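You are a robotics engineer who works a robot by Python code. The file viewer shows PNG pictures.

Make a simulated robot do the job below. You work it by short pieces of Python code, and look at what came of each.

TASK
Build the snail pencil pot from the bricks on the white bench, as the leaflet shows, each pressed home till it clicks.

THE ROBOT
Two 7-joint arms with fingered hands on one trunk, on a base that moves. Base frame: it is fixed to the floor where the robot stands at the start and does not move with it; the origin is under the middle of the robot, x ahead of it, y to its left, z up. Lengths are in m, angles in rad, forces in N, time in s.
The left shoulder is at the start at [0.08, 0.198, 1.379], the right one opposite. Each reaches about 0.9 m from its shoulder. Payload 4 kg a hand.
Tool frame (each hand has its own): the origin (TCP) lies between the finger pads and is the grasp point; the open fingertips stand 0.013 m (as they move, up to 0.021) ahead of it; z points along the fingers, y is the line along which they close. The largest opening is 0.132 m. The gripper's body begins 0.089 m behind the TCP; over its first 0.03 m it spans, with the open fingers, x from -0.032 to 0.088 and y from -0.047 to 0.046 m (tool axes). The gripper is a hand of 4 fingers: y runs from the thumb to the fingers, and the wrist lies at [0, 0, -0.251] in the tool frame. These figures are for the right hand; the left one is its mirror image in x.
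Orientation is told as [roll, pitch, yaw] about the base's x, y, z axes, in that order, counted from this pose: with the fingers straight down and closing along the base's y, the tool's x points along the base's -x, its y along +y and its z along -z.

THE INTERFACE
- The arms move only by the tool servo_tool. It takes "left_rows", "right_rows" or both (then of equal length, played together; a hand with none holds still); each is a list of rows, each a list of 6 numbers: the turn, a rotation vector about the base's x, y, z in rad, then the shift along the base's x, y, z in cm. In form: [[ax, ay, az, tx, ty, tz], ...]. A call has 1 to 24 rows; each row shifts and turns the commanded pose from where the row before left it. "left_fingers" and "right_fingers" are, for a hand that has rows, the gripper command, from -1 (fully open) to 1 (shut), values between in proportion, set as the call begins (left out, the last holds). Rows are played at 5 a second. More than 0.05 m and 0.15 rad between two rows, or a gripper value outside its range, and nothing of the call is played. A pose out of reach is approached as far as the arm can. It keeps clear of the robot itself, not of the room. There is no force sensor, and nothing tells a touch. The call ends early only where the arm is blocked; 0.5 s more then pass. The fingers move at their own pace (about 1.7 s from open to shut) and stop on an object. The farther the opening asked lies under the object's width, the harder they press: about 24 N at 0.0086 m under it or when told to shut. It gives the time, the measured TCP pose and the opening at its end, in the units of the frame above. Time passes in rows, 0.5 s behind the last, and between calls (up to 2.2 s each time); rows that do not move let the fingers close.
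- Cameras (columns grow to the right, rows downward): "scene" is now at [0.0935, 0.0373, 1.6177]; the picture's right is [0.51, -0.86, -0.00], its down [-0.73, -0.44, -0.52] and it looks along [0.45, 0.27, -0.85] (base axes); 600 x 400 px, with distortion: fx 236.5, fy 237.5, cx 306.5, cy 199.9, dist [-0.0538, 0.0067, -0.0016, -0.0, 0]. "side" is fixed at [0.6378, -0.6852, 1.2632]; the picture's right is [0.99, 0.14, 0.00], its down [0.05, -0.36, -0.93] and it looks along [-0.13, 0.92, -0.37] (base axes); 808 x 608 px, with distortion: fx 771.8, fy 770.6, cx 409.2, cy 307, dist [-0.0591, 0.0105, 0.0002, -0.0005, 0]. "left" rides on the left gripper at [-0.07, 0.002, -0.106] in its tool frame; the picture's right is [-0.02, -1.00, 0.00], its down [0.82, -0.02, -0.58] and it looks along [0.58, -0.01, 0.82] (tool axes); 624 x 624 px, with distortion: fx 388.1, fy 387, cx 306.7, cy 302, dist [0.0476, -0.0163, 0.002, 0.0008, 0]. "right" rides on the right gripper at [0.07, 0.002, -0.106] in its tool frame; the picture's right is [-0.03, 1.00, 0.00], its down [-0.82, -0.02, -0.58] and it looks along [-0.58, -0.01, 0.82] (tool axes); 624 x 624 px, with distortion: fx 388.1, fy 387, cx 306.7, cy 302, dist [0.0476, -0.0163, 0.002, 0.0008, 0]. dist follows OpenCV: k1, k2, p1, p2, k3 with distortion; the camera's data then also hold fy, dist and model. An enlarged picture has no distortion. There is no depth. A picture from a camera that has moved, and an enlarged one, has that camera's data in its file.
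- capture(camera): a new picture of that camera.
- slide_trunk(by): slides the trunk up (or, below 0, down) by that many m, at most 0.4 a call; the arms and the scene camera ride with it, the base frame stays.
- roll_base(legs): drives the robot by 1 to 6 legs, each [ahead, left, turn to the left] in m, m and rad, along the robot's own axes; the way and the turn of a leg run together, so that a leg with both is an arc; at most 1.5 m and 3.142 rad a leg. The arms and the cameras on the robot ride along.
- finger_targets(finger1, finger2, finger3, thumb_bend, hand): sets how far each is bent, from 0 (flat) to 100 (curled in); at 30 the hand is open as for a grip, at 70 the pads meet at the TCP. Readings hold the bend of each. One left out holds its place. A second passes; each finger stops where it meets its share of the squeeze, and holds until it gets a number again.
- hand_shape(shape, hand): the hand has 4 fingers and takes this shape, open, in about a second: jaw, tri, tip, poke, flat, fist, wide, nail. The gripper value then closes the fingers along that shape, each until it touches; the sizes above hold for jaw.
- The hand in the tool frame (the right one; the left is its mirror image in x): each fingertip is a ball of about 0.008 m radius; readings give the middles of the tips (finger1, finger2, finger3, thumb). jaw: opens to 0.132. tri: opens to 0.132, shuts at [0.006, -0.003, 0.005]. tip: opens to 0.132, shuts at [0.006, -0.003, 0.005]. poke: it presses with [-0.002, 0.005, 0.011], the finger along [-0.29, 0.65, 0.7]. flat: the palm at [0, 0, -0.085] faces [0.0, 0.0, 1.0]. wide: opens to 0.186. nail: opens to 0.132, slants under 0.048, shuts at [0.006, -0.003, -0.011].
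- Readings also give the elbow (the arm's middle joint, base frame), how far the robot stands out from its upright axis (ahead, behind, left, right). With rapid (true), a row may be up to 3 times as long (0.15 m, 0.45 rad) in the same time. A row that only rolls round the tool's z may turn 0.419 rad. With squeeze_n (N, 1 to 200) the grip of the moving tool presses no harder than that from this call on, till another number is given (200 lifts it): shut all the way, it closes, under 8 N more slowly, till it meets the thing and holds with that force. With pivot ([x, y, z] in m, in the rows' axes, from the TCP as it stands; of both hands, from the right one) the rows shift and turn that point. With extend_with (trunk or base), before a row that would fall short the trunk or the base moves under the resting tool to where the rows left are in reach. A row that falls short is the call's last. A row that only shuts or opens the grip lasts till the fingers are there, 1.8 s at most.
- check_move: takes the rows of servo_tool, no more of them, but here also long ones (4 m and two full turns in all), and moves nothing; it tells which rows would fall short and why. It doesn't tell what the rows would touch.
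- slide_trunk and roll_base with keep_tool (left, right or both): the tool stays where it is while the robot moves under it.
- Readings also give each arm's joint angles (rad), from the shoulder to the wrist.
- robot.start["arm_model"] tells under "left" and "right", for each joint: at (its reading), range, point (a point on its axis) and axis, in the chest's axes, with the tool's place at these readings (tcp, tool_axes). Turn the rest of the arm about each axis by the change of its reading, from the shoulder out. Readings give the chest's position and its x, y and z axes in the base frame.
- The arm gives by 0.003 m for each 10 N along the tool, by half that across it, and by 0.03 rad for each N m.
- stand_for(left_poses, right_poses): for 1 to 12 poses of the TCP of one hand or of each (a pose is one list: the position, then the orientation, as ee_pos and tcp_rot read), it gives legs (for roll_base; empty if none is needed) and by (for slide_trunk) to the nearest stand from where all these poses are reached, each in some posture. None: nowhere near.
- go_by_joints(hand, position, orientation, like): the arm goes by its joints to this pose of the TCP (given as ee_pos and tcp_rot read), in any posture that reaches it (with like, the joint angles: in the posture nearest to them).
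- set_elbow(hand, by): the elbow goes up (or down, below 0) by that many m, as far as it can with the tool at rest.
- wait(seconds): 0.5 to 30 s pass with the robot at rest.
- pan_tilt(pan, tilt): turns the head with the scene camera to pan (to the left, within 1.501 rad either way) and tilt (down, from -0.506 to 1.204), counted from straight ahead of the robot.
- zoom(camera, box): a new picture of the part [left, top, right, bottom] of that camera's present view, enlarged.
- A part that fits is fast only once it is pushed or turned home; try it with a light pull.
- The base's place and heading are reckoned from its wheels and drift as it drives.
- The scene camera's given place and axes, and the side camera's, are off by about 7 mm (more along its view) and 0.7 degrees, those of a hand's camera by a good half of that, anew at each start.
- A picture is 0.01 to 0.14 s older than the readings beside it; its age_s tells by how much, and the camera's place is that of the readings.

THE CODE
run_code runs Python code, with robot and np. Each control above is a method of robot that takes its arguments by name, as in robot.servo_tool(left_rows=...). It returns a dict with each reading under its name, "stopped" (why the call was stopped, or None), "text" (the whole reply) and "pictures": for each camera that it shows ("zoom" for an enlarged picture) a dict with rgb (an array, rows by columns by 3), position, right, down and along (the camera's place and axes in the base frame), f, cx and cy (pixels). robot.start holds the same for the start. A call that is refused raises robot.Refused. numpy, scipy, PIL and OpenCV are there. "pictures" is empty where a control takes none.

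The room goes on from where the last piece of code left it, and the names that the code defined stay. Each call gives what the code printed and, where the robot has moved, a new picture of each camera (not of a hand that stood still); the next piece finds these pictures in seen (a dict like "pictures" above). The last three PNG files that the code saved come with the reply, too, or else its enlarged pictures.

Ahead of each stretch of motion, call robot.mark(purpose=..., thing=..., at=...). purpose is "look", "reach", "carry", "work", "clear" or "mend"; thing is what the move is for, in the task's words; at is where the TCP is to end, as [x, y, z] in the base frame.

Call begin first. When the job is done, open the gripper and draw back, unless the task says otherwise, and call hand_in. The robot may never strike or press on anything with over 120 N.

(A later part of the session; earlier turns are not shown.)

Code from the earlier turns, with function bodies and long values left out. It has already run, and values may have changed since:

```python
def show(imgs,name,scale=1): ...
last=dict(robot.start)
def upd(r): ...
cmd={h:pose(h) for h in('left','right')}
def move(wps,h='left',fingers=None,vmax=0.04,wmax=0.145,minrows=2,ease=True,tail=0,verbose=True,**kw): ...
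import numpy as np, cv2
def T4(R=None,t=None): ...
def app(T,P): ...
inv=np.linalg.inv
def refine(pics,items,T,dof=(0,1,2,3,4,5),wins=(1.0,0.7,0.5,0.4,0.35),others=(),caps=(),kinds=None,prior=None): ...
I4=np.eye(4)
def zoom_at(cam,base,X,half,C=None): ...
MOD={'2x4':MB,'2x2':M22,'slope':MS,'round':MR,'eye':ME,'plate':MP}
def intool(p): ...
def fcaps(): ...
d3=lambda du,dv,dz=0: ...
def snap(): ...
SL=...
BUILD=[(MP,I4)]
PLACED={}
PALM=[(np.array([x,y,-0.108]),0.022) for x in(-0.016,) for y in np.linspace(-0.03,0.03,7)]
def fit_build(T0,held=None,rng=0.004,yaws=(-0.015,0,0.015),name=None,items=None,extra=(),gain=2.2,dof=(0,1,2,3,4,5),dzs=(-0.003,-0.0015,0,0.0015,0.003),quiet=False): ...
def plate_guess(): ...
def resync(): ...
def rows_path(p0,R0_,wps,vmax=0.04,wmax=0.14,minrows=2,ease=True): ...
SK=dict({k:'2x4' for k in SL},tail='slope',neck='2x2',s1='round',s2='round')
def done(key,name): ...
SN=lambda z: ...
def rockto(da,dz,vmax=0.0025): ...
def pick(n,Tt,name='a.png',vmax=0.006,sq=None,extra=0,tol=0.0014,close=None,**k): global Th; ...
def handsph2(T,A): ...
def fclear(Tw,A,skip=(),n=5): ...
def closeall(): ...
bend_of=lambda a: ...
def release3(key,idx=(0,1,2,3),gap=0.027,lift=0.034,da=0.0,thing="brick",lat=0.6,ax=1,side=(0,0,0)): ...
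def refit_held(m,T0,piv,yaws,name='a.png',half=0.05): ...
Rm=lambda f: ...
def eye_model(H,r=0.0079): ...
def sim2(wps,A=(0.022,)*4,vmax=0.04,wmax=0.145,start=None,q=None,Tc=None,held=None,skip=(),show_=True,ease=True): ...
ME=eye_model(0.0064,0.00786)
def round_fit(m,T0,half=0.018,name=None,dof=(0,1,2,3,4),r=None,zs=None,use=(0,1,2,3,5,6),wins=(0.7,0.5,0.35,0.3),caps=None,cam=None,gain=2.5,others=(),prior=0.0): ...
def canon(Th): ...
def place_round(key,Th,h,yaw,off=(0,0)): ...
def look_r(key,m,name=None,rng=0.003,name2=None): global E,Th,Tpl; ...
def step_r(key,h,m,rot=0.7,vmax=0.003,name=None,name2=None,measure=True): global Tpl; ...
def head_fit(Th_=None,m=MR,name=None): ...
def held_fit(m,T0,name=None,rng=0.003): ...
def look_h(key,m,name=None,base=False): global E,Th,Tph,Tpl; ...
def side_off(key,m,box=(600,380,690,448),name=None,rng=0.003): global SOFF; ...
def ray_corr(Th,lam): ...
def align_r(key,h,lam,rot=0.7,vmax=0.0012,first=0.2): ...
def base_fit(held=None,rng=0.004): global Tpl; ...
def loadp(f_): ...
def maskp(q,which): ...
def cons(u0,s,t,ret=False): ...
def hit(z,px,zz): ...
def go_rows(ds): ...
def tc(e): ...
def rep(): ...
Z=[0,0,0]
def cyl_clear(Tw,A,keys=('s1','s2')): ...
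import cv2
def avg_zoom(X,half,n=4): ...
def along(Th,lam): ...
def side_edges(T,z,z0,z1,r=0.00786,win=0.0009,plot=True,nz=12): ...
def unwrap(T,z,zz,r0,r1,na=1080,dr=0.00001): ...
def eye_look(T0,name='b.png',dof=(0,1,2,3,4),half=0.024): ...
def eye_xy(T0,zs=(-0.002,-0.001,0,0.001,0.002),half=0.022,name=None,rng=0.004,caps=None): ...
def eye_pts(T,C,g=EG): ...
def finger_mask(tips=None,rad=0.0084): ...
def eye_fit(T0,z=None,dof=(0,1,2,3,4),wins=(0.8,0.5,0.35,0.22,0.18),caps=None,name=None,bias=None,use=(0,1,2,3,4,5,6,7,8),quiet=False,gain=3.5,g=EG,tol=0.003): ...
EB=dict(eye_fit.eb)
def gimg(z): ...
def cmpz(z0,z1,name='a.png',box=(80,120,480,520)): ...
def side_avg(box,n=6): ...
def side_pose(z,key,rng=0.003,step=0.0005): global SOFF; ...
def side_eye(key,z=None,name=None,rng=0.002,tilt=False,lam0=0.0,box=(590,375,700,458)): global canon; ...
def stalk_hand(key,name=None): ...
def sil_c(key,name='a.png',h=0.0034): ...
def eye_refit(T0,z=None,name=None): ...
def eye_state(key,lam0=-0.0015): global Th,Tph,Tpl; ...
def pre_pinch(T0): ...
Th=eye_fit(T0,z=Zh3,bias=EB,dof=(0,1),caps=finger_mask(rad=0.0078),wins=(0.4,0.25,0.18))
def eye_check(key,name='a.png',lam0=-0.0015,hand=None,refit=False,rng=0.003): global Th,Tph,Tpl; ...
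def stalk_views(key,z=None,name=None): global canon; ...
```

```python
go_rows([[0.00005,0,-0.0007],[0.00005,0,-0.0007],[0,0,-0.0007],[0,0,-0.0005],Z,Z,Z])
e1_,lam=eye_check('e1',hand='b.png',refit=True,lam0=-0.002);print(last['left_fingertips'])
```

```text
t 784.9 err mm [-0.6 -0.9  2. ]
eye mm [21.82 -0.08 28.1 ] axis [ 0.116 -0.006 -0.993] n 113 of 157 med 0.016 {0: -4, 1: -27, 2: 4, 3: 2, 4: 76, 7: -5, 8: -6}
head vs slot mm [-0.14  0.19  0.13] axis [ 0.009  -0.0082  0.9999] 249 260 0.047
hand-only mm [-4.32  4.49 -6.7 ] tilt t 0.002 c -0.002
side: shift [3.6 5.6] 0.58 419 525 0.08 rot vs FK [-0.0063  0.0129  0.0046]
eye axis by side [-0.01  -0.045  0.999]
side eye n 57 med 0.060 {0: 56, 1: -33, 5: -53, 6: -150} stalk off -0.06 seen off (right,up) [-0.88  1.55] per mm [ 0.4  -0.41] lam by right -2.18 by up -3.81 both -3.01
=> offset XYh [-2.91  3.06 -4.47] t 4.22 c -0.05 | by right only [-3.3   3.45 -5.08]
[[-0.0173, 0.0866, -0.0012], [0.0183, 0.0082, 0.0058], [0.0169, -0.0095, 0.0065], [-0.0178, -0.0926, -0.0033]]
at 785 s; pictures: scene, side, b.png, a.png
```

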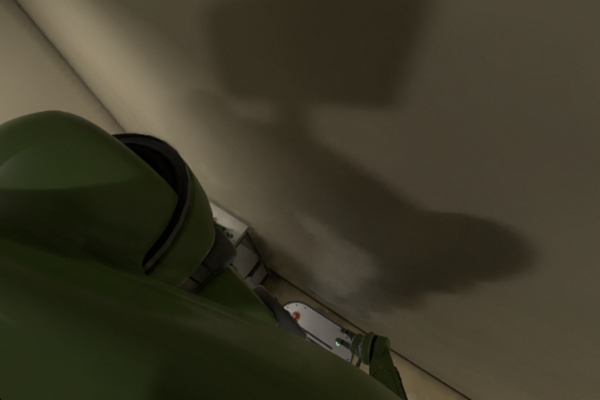

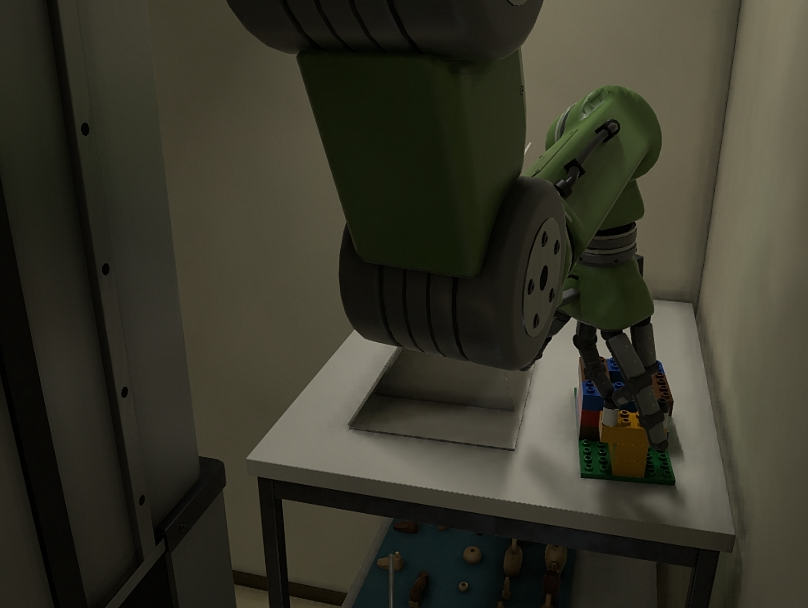

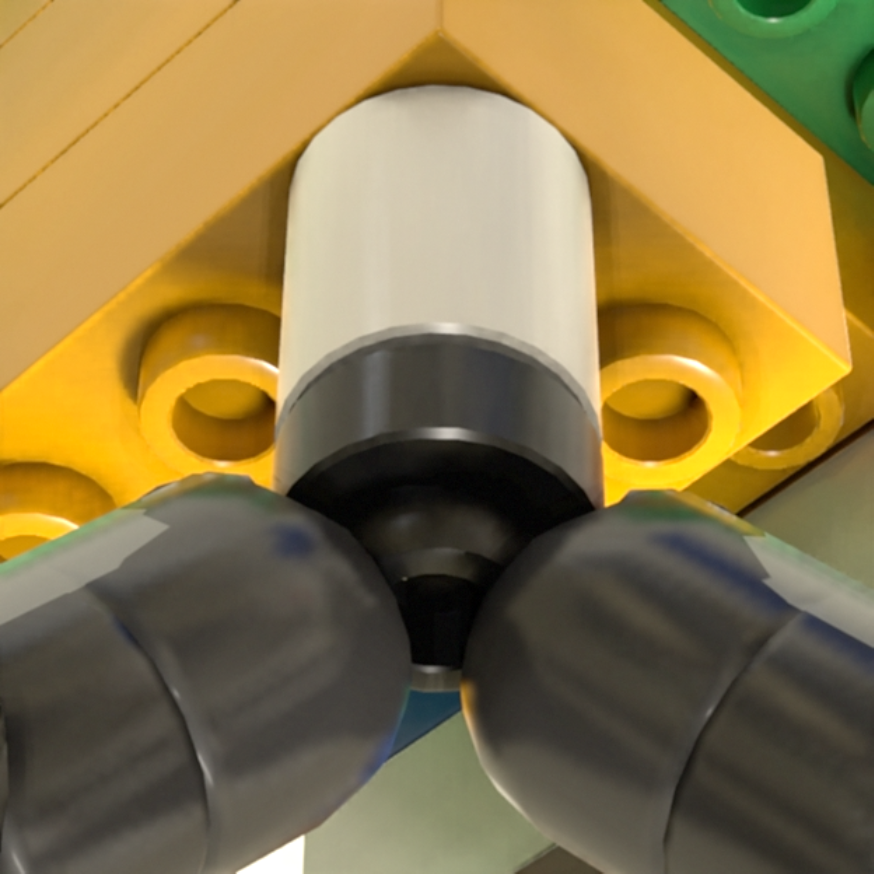

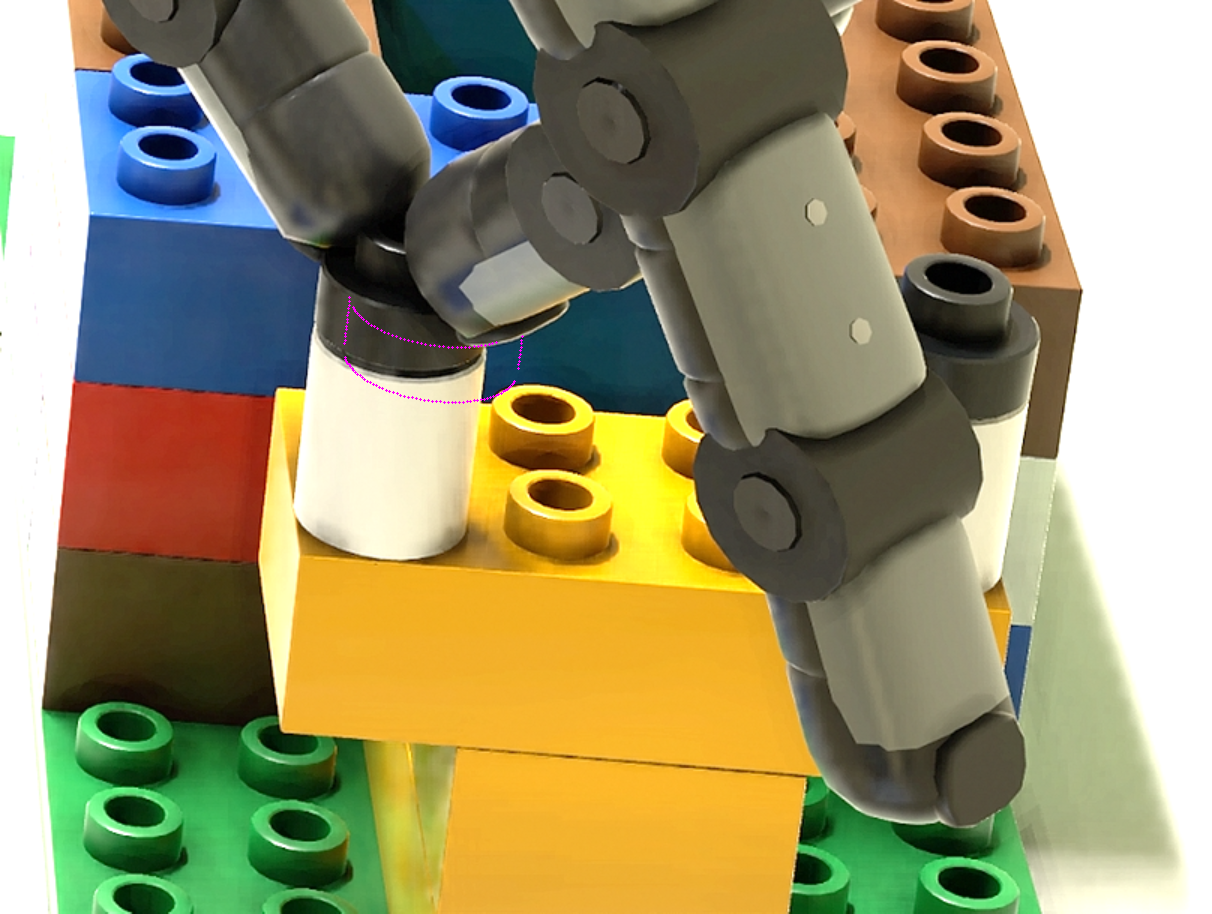

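```python
Th=canon(T4(Th[:3,:3],np.array([0.0175,-0.0003,0.0211])))
go_rows([[0,0,-0.0007],[0,0,-0.0007],[0,0,-0.0006],Z,Z,Z])
snap();print(last['left_fingertips'])
ex=[k for k in('head','neck','s1','s2','e1','e2') if k in PLACED]
Tpl=fit_build(plate_guess(),held=(ME,Th),rng=0.003,quiet=True,yaws=(0,),dzs=(-0.0015,0,0.0015),items=[it for it in BUILD if not any(it[1] is SL[k] for k in ex)],extra=[(MOD[SK[k]],plate_guess()@SL[k]) for k in ex]);Tph=head_fit(Th,ME)
z=avg_zoom(app(Th,[0,0,-0.001]),0.02,4);show(cv2.resize(np.clip(255*(z['rgb']/255.*2.0)**0.8,0,255).astype(np.uint8),None,fx=1.4,fy=1.4),'b.png')
zs_=side_avg((590,388,650,433),8);show(cv2.resize(np.clip(255*(zs_['rgb']/255.*2.6)**0.8,0,255).astype(np.uint8),None,fx=1.3,fy=1.3),'c.png')
```

```text
t 786.2 err mm [-0.1 -0.9  3.2]
[[-0.0173, 0.0866, -0.0012], [0.0183, 0.0082, 0.0058], [0.0169, -0.0095, 0.0065], [-0.0178, -0.0926, -0.0033]]
head vs slot mm [-0.06  0.11  0.25] axis [ 0.0098 -0.0066  0.9999] 243 251 0.054
at 786 s; pictures: scene, side, b.png, c.png
```

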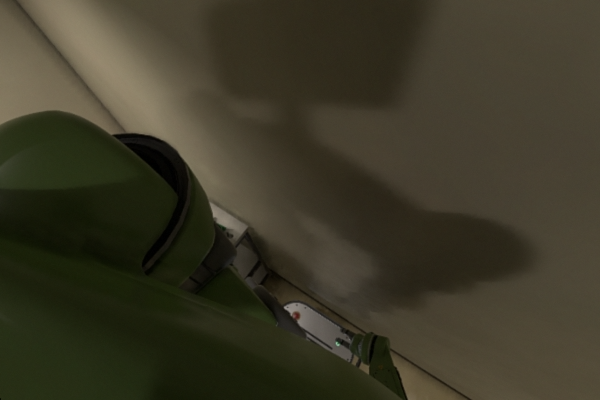

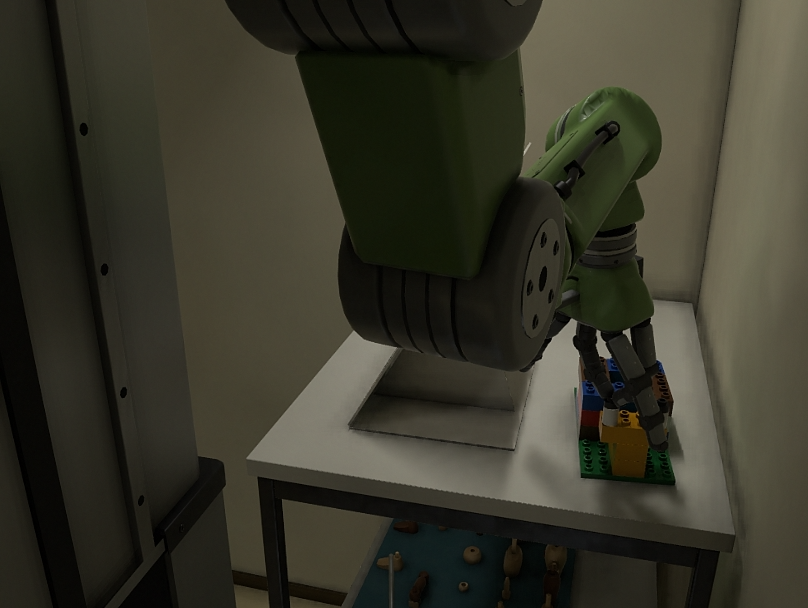

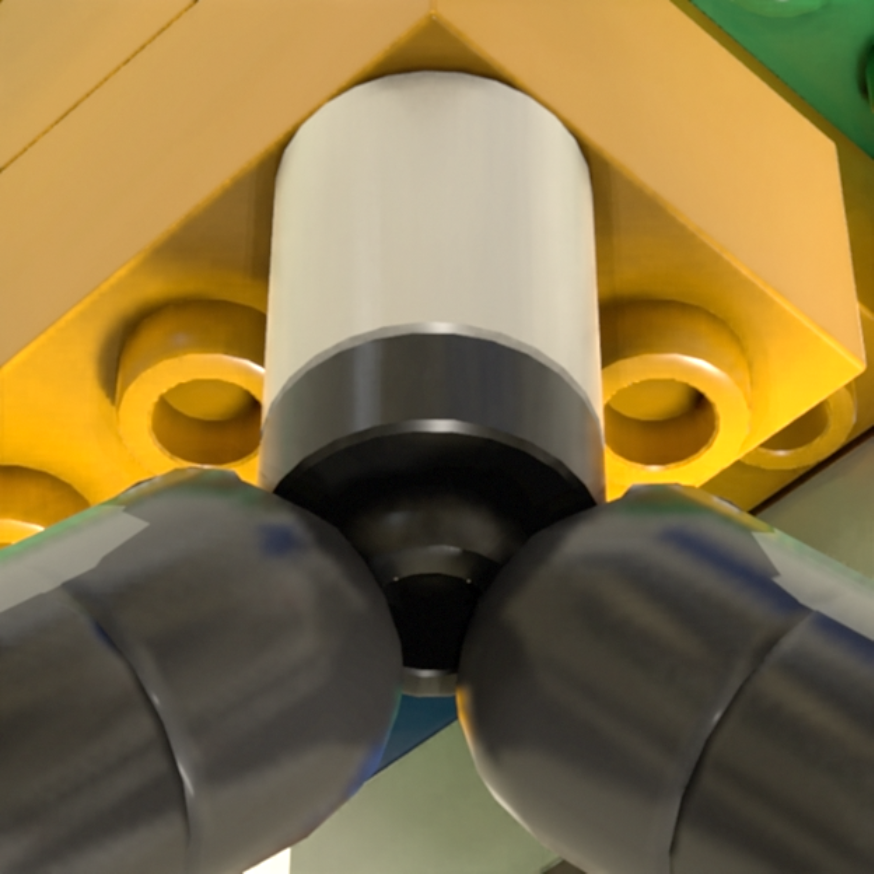

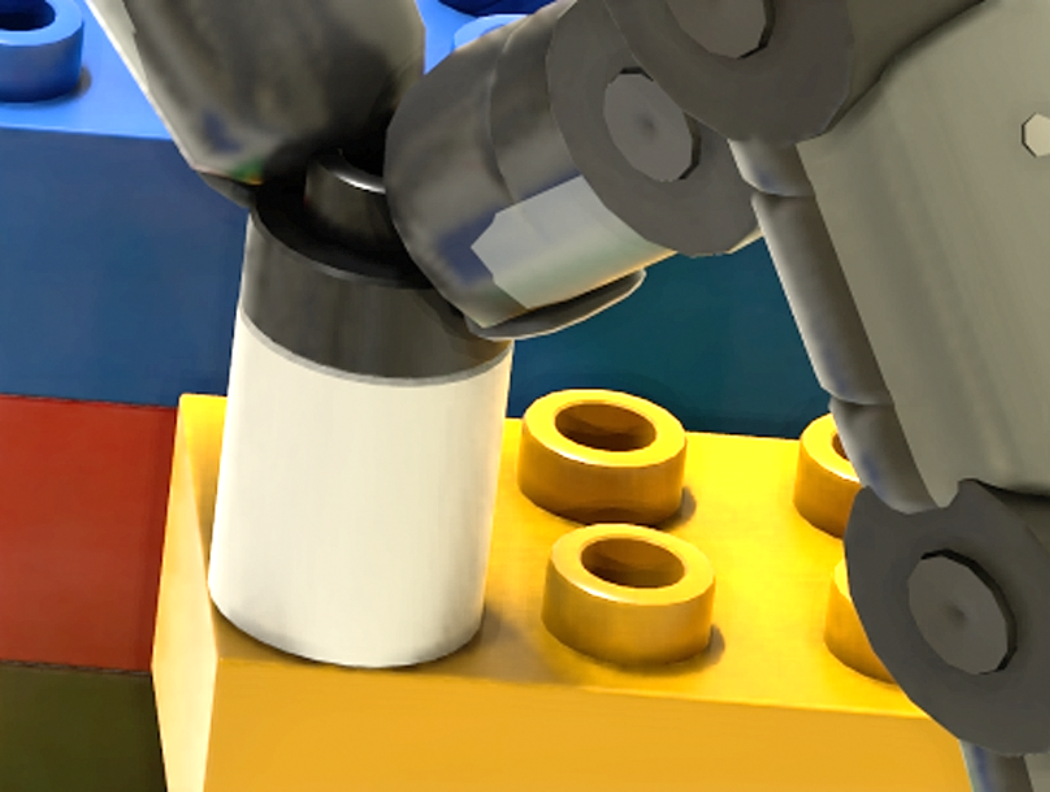

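```python
go_rows([[0,0.0001,-0.0004],[0,0.0001,-0.0003],Z,Z,[0,0,0.0012],[0,0,0.0012],[0,0,0.0012],[0,0,0.0006],Z,Z,Z])
snap();print(last['left_fingertips'])
Tpl=fit_build(plate_guess(),held=(ME,Th),rng=0.003,quiet=True,yaws=(0,),dzs=(-0.0015,0,0.0015),items=[it for it in BUILD if not any(it[1] is SL[k] for k in ex)],extra=[(MOD[SK[k]],plate_guess()@SL[k]) for k in ex]);Tph=head_fit(Th,ME)
z=avg_zoom(app(Th,[0,0,-0.001]),0.02,4);show(cv2.resize(np.clip(255*(z['rgb']/255.*2.0)**0.8,0,255).astype(np.uint8),None,fx=1.4,fy=1.4),'b.png')
zs_=side_avg((590,388,650,433),8);show(cv2.resize(np.clip(255*(zs_['rgb']/255.*2.6)**0.8,0,255).astype(np.uint8),None,fx=1.3,fy=1.3),'c.png')
```

```text
t 788.6 err mm [ 0.6 -1.   1.3]
[[-0.0173, 0.0866, -0.0012], [0.0183, 0.0082, 0.0058], [0.0169, -0.0095, 0.0065], [-0.0178, -0.0926, -0.0033]]
head vs slot mm [-0.11  0.15  0.19] axis [ 0.0092 -0.0067  0.9999] 244 252 0.048
at 789 s; pictures: scene, side, b.png, c.png
```

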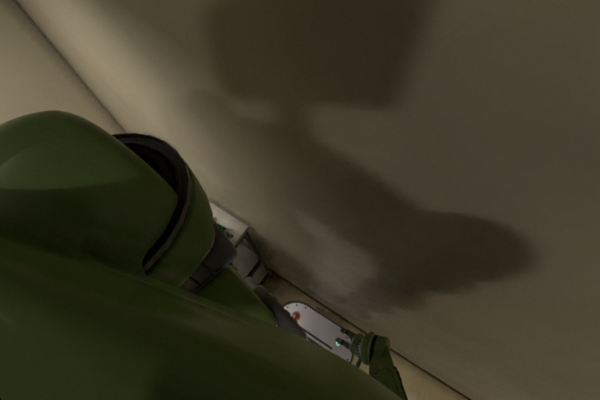

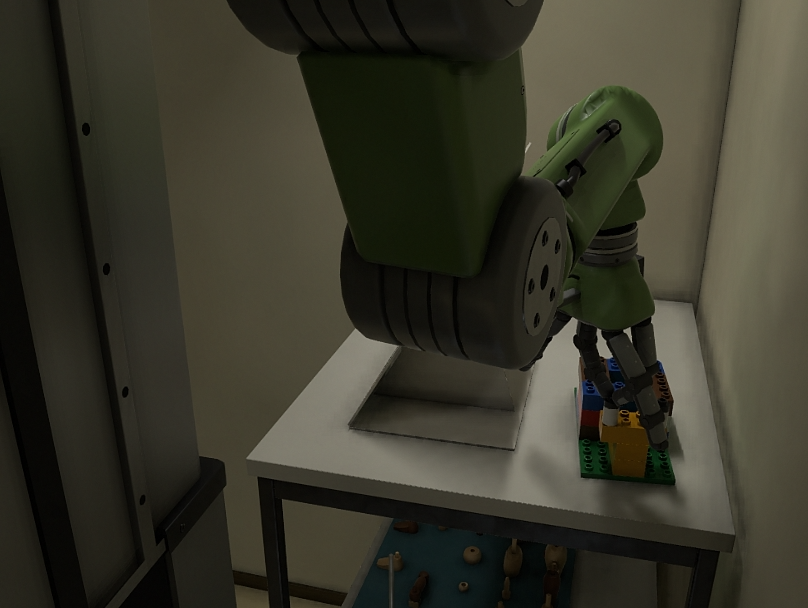

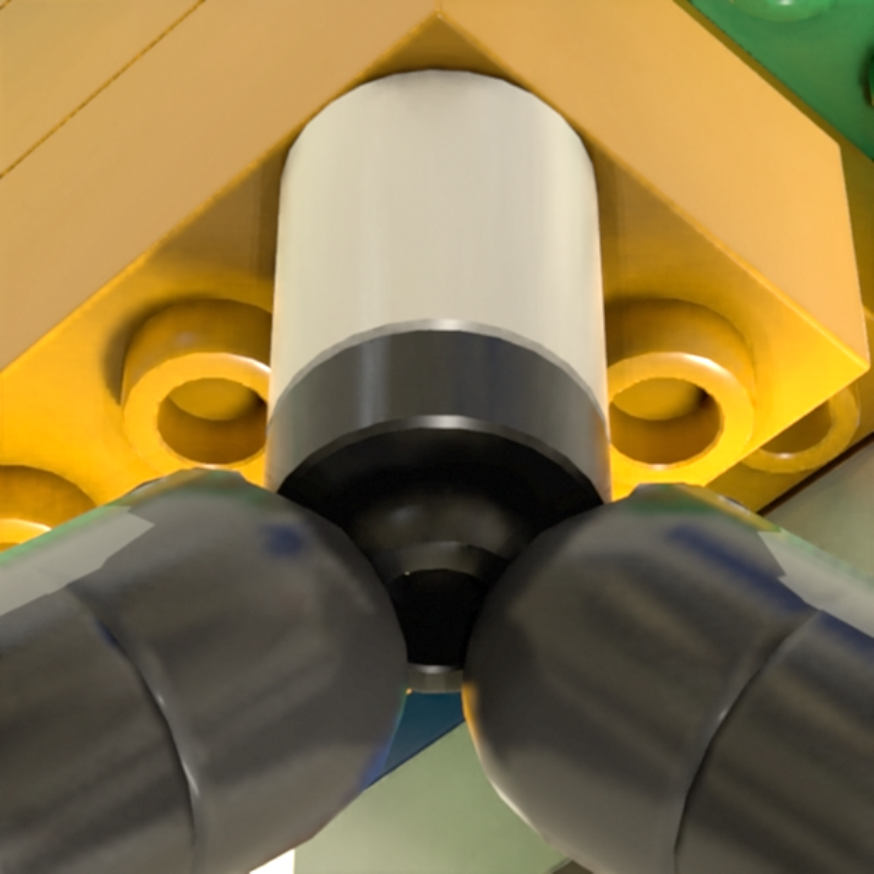

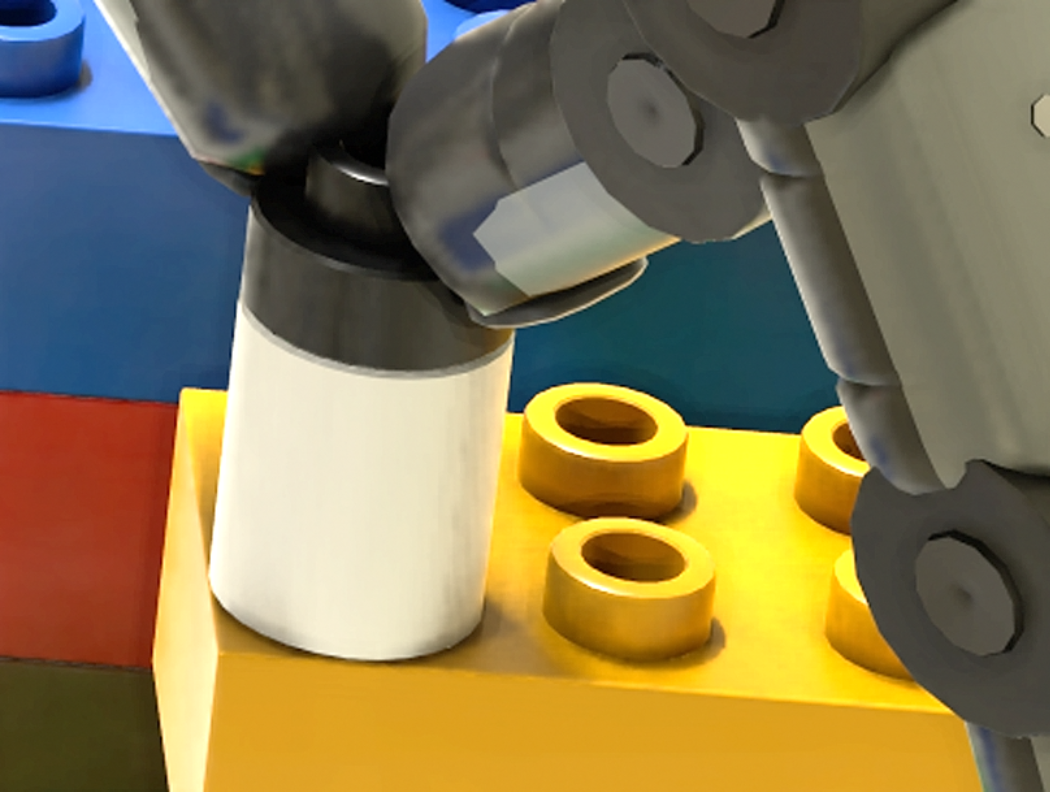

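```python
robot.mark(purpose='clear',thing='second black round plate (eye)',at=[float(x) for x in cmd['left'][0]+[0,0,0.045]])
r=upd(robot.finger_targets(hand='left',finger2=61,finger3=61));print(r['left_fingertips'],r['stopped'])
go_rows([[0,0,0.003],[0,0,0.007],[0,0,0.012],[0,0,0.013],[0,0,0.010],Z,Z,Z])
done('e1','black1');snap()
base_fit();Tph=head_fit(None)
z=avg_zoom(app(Tph@SL['head'],[0,0,0.008]),0.05,4);show(cv2.resize(np.clip(255*(z['rgb']/255.*1.9)**0.8,0,255).astype(np.uint8),None,fx=1.6,fy=1.6),'b.png')
zs_=side_avg((570,385,700,483),8);show(cv2.resize(np.clip(255*(zs_['rgb']/255.*2.4)**0.8,0,255).astype(np.uint8),None,fx=1.6,fy=1.6),'c.png')
```

```text
[[-0.0173, 0.0866, -0.0012], [0.0186, 0.0212, 0.0053], [0.0179, -0.0212, 0.0048], [-0.0178, -0.0926, -0.0033]] None
t 791.6 err mm [0.6 0.2 2. ]
build fit: moved mm [-1.05  0.23  0.47] rot [ 0.0001 -0.005  -0.002 ] 1.72 4 4122 4216 0.09   <<< POOR
plate at [0.3927 0.1621] -1.4687 z 0.7988
head vs slot mm [-0.11  0.1  -0.07] axis [ 0.0067 -0.0024  1.    ] 454 465 0.048
at 792 s; pictures: scene, left, side, b.png, c.png
```

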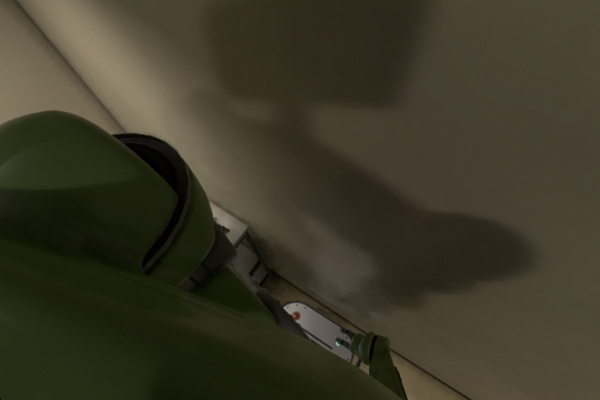

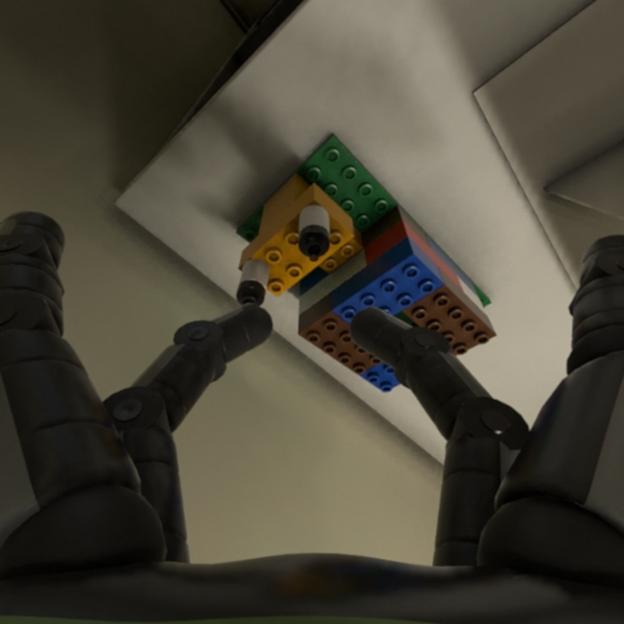

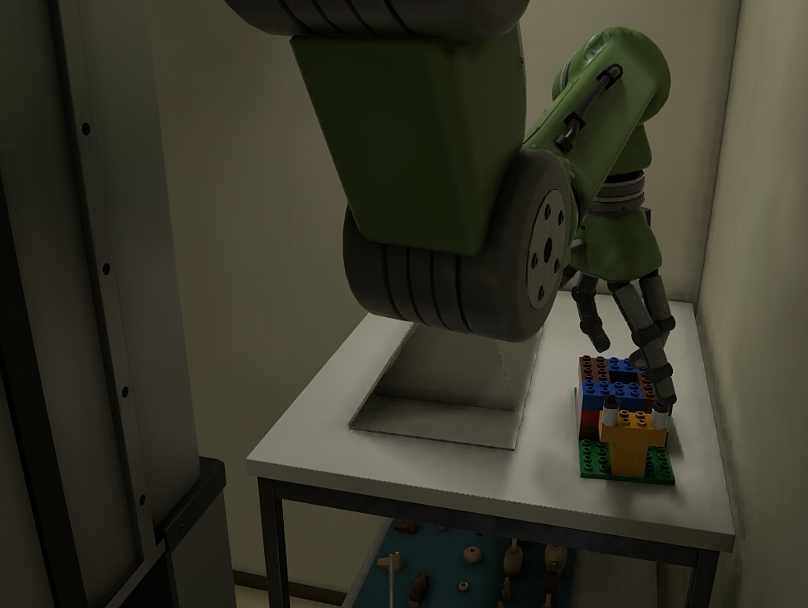

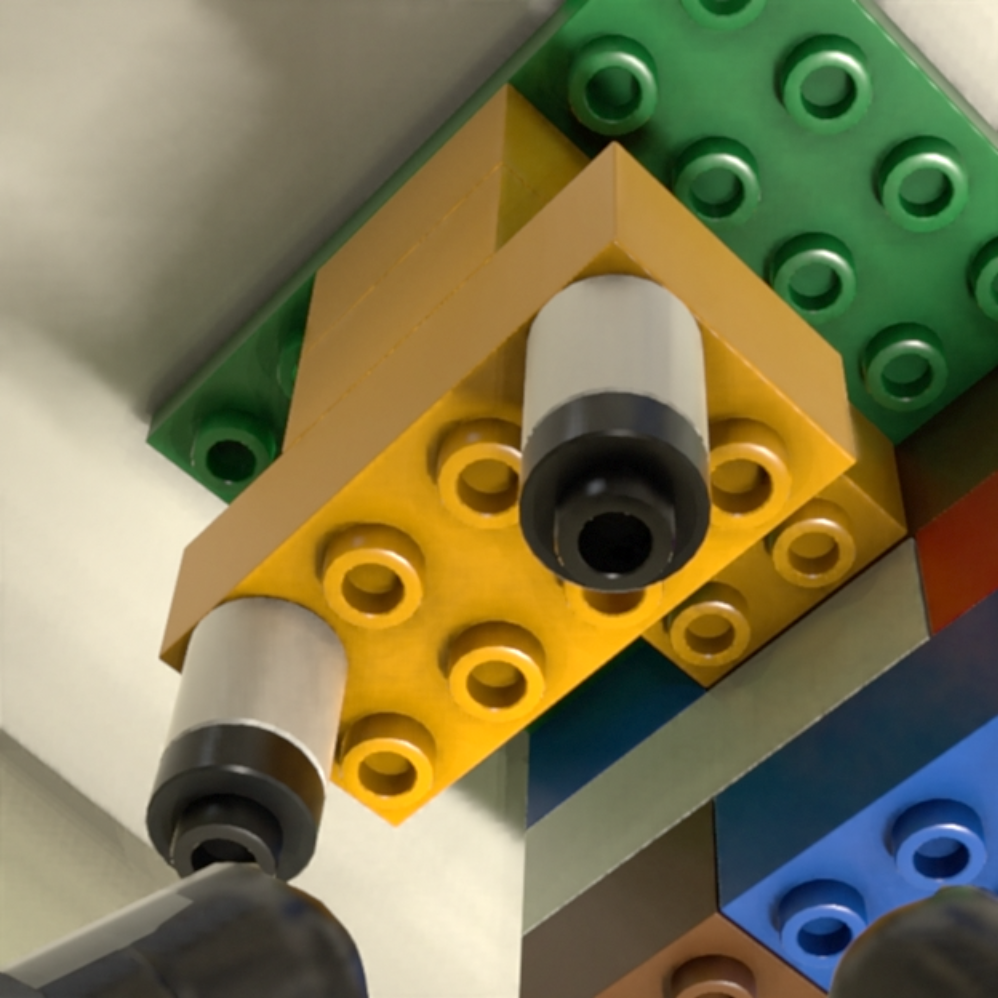

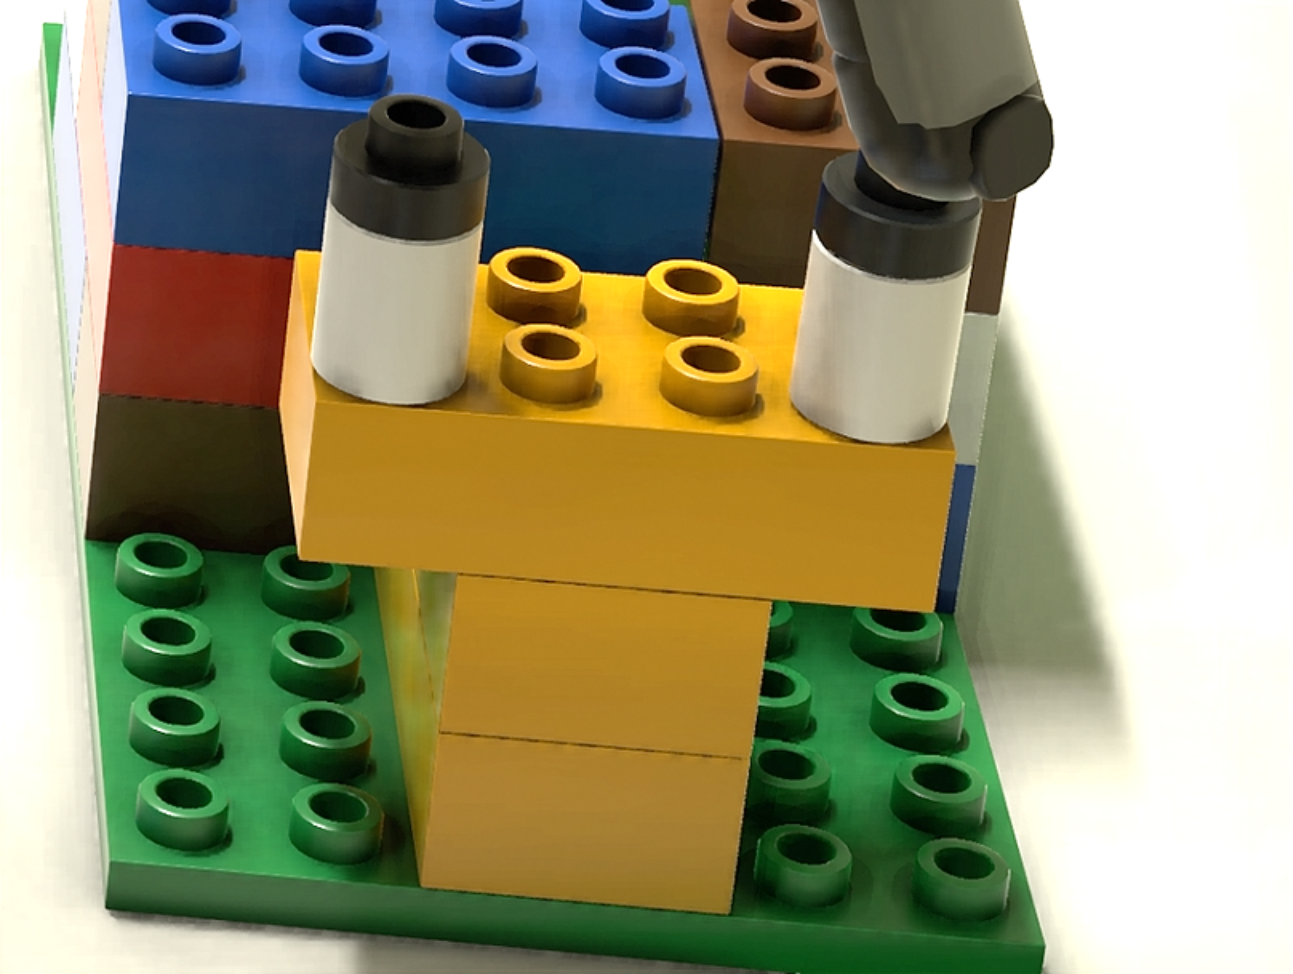

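```python
base=intool(seen['left']);caps=fcaps()+PALM
for k in PLACED:
    if SK[k] in('round','eye'):continue
    T0=Tpl@SL[k];m=MOD[SK[k]];oth=[(mm,Tpl@TT_) for mm,TT_ in BUILD if TT_ is not SL[k]]
    try:
        z=intool(zoom_at('left',base,app(T0,[0,0,0.012]),0.04))
        T1,inf=refine(z,[(m,I4)],T0,others=oth,caps=caps,wins=(0.8,0.6,0.45),dof=(2,))
        print(k,PLACED[k],'dz mm %.2f'%((inv(T0)@T1)[2,3]*1000),inf['n'],inf['med'])
    except Exception as e:print(k,PLACED[k],'hidden')
Te=eye_fit(canon(Tph@SL['e1']),bias=EB,dof=(1,2),caps=finger_mask());print('e1 vs place',np.round((inv(Tph)@Te)[:3,3]*1000-SL['e1'][:3,3]*1000,2))
resync();p,R=cmd['left'];W=[(p+d3(0.015,0.0,0.085),None)]
sim2(W,A=(0.074,)*4)
rows,_,_=rows_path(p,R,W,0.03,0.1);print(robot.check_move(left_rows=rows)['text'][:300])
show(np.zeros((8,8,3),np.uint8),'a.png')
```

```text
b blueLeft dz mm 1.34 13 0.143
a brownFront hidden
d brownMid dz mm -0.06 25 0.055
c blueNear dz mm 0.02 12 0.22
body yelB dz mm -0.19 140 0.051
tail slope hidden
f redNear hidden
e whiteNear dz mm 1.79 37 0.07
h whiteFar dz mm 0.00 9 0.17
g redFar dz mm 1.55 25 0.161
j brownFarR dz mm -0.06 404 0.068
i blueMid dz mm -0.05 132 0.069
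l blueFar dz mm -0.00 409 0.058
k brownFarL dz mm -0.05 473 0.053
neck yel22 dz mm -1.25 28 0.117
head yelA dz mm -0.04 437 0.068
eye mm [10.06 -0.92 65.43] axis [ 0.115 -0.001 -0.993] n 217 of 272 med 0.04 {0: 34, 1: -47, 2: -28, 3: 1, 4: 32, 5: -22, 6: 5, 7: -16, 8: 7}
e1 vs place [0.02 0.02 0.28]
0 [0.368 0.058 0.955] q [ 1.34 -0.82  1.14  1.55 -2.2  -1.28] e0 arm w/l 105 138 hand w/l 61 82 e2 66  
1 [0.372 0.058 0.977] q [ 1.32 -0.85  1.22  1.55 -2.28 -1.22] e0 arm w/l 101 156 hand w/l 57 75 e2 85  
2 [0.376 0.058 1.002] q [ 1.3  -0.89  1.31  1.53 -2.36 -1.15] e0 arm w/l 97 179 hand w/l 53 69 e2 107  
3 [0.379 0.058 1.019] q [ 1.29 -0.91  1.38  1.52 -2.41 -1.1 ] e0 arm w/l 94 192 hand w/l 50 69 e2 123  
4 [0.381 0.058 1.028] q [ 1.29 -0.93  1.42  1.51 -2.44 -1.07] e0 arm w/l 92 198 hand w/l 48 70 e1 131  
5 [0.382 0.058 1.031] q [ 1.29 -0.93  1.44  1.51 -2.45 -1.06] e0 arm w/l 92 200 hand w/l 47 70 e1 134  
every row is in reach
left fingertips at the last pose, as now bent (base frame): [[0.788, -0.077, 1.029], [0.774, -0.005, 1.028], [0.744, 0.029, 1.028], [0.671, 0.057, 1.032]]
at 792 s; pictures: scene, side, a.png
```

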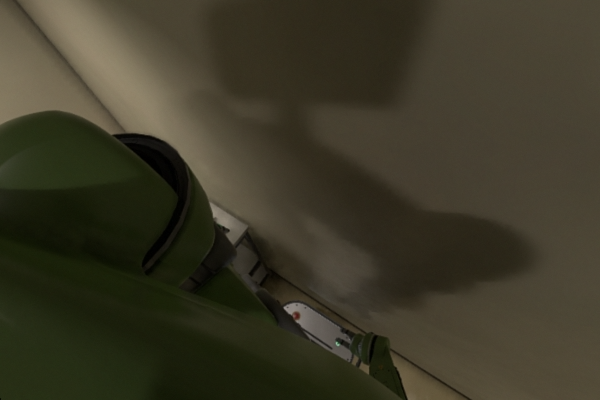

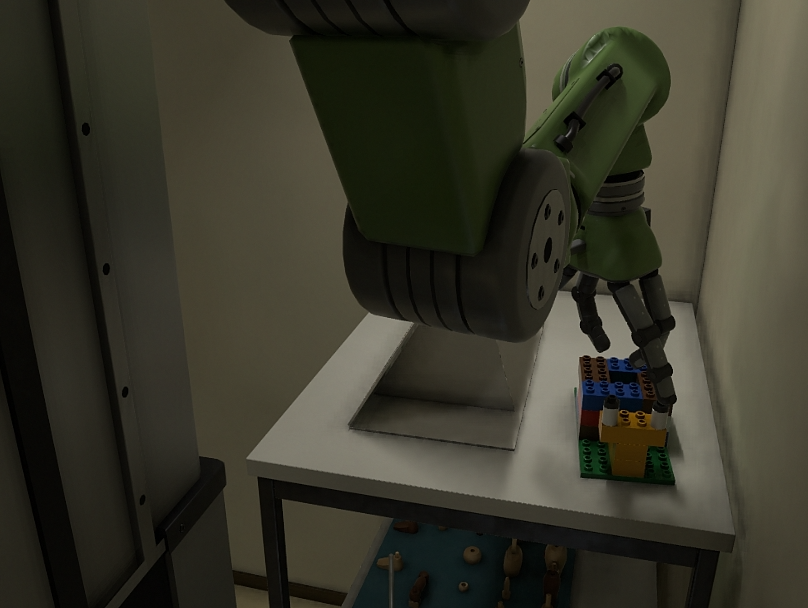

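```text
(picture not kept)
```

```python
p,R=cmd['left'];W=[(p+d3(0.02,0.03,0.08),None)]
robot.mark(purpose='clear',thing='snail pencil pot',at=[float(x) for x in W[0][0]])
r=move(W,fingers=-1.0,vmax=0.02,tail=2);print(r['left_opening'],r['left_bend'])
snap();zs_=side_avg((545,335,745,486),6);show(cv2.resize(np.clip(255*(zs_['rgb']/255.*2.0)**0.8,0,255).astype(np.uint8),None,fx=1.5,fy=1.5),'c.png')
Tpl=fit_build(plate_guess(),rng=0.004);z=avg_zoom(app(Tpl,[0,0,0.04]),0.115,4);show(cv2.resize(np.clip(255*(z['rgb']/255.*1.9)**0.8,0,255).astype(np.uint8),None,fx=1.6,fy=1.6),'b.png')
```

```text
t 793.9 rows 11 pos [0.7544 0.0294 1.0258] err mm [ 1.3 -1.1 -0.6] rot err [-0.0005 -0.004  -0.0007] open 0.1314 q [1.304, -0.785, 1.398, 1.401, 1.009, -2.459, -1.068]
0.1314 [30.0, 30.0, 30.0, 31.0]
build fit: moved mm [2.44 1.05 0.27] rot [-0.0014 -0.0047  0.0004] 1.89 4 6365 6714 0.079
at 794 s; pictures: scene, left, side, c.png, b.png
```

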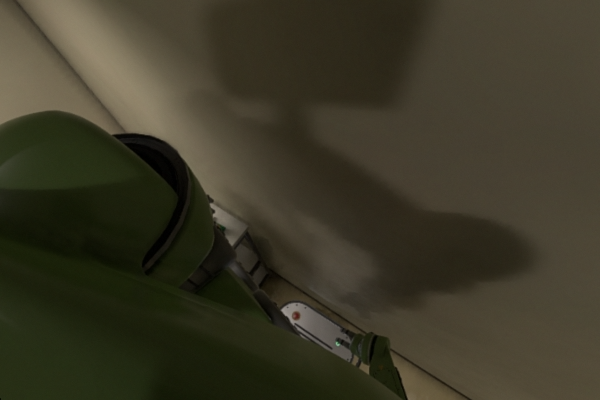

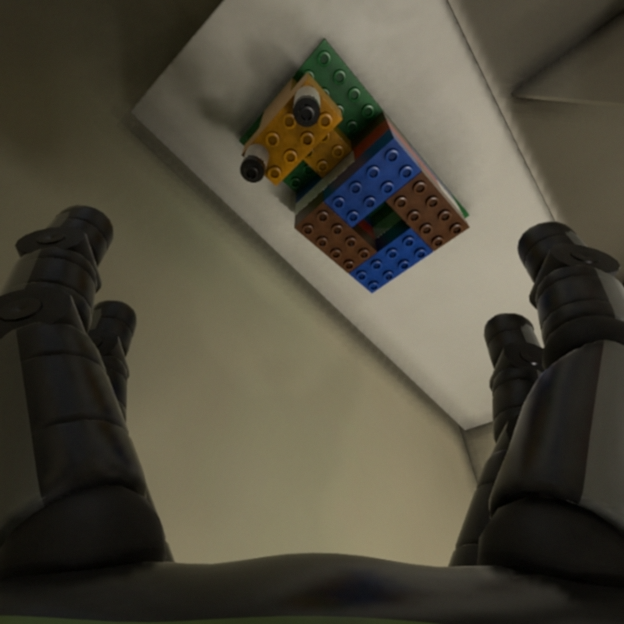

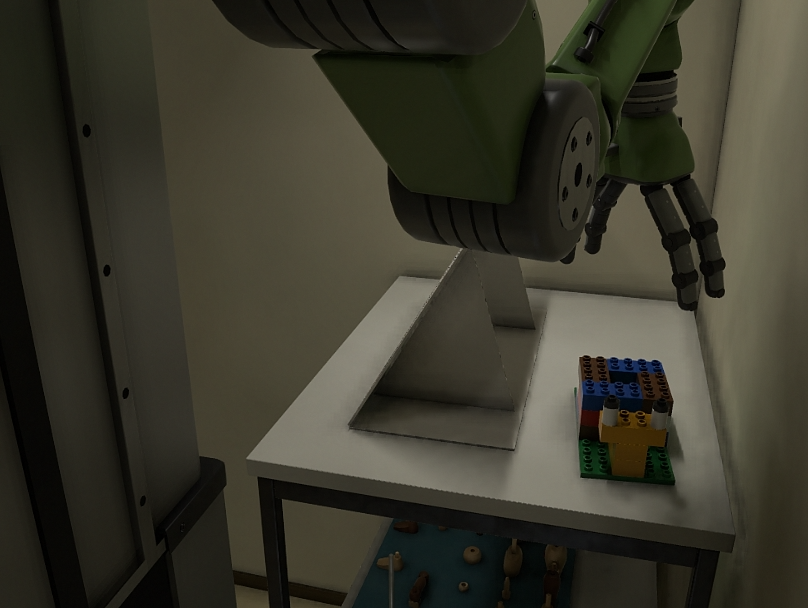

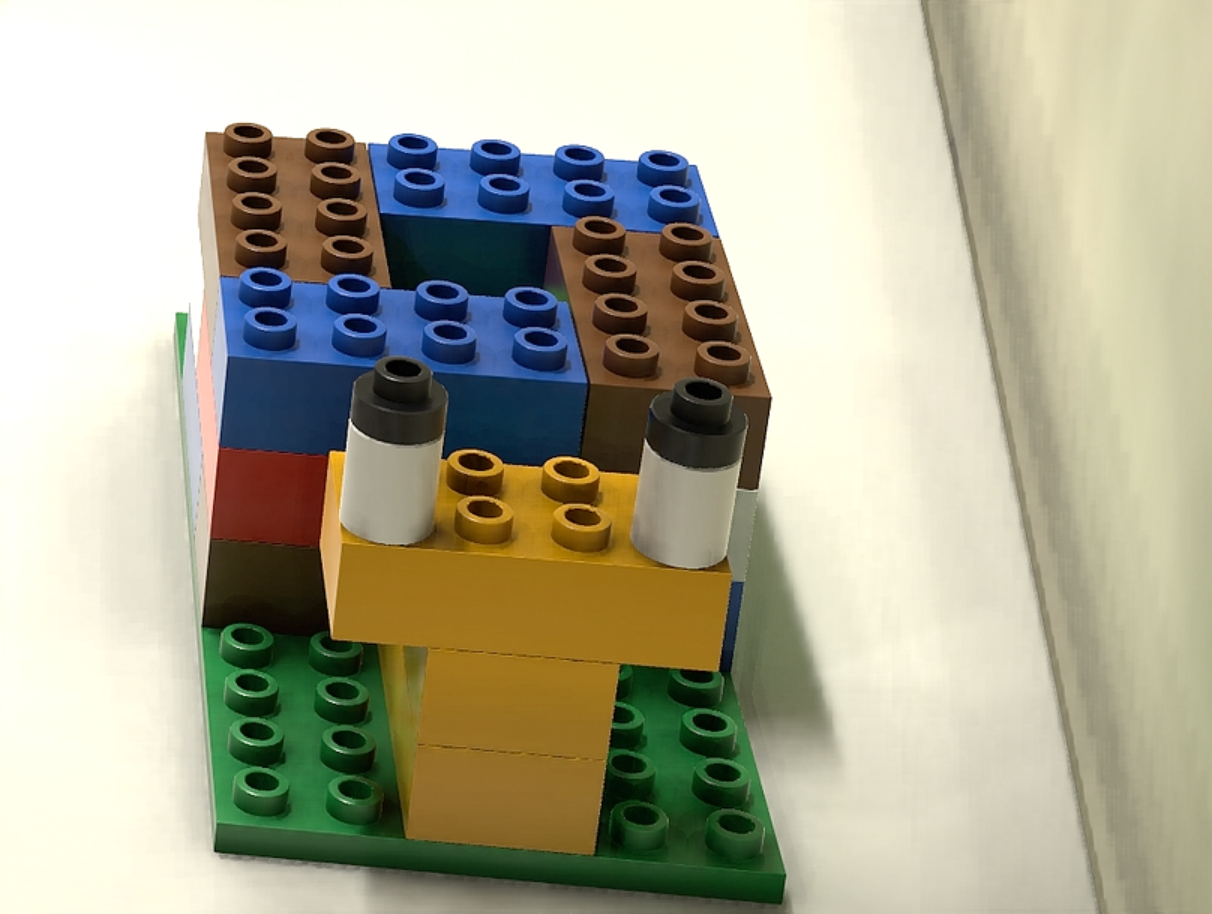

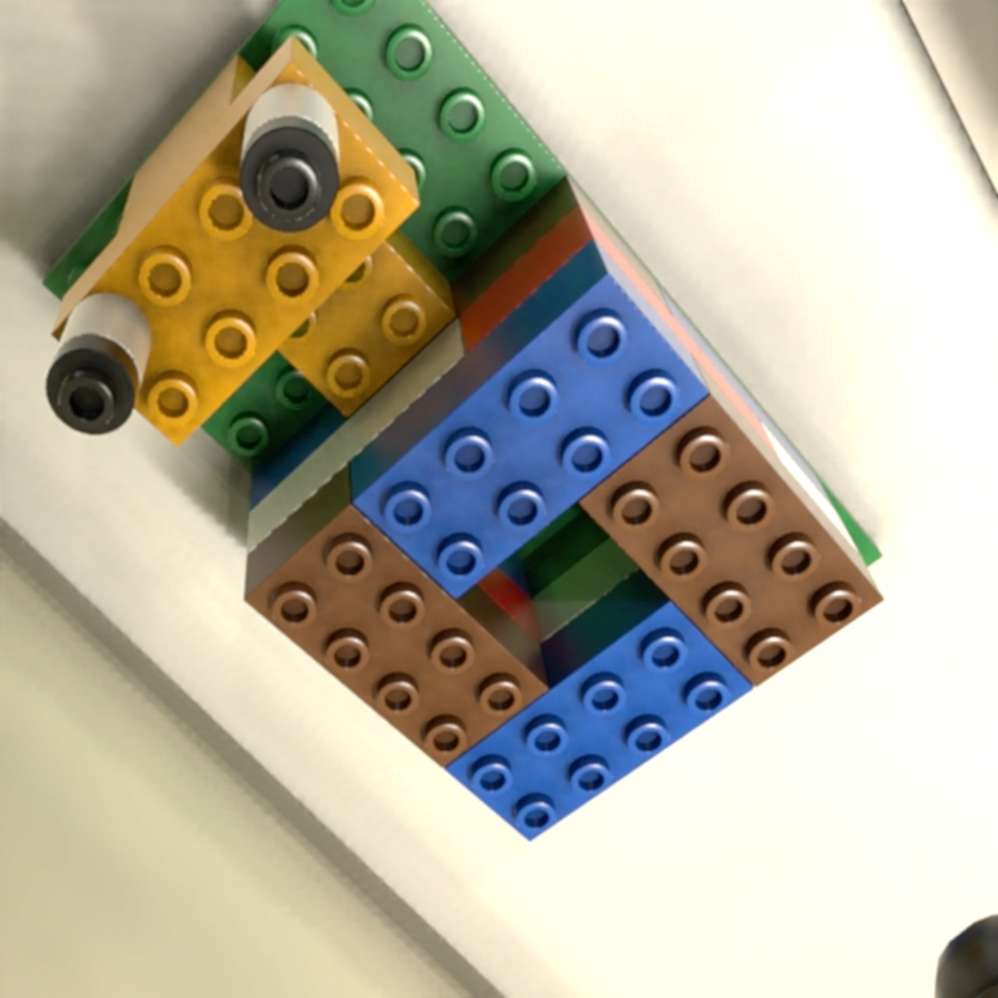

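Request:
hand_in()

```text
Handed in.
```

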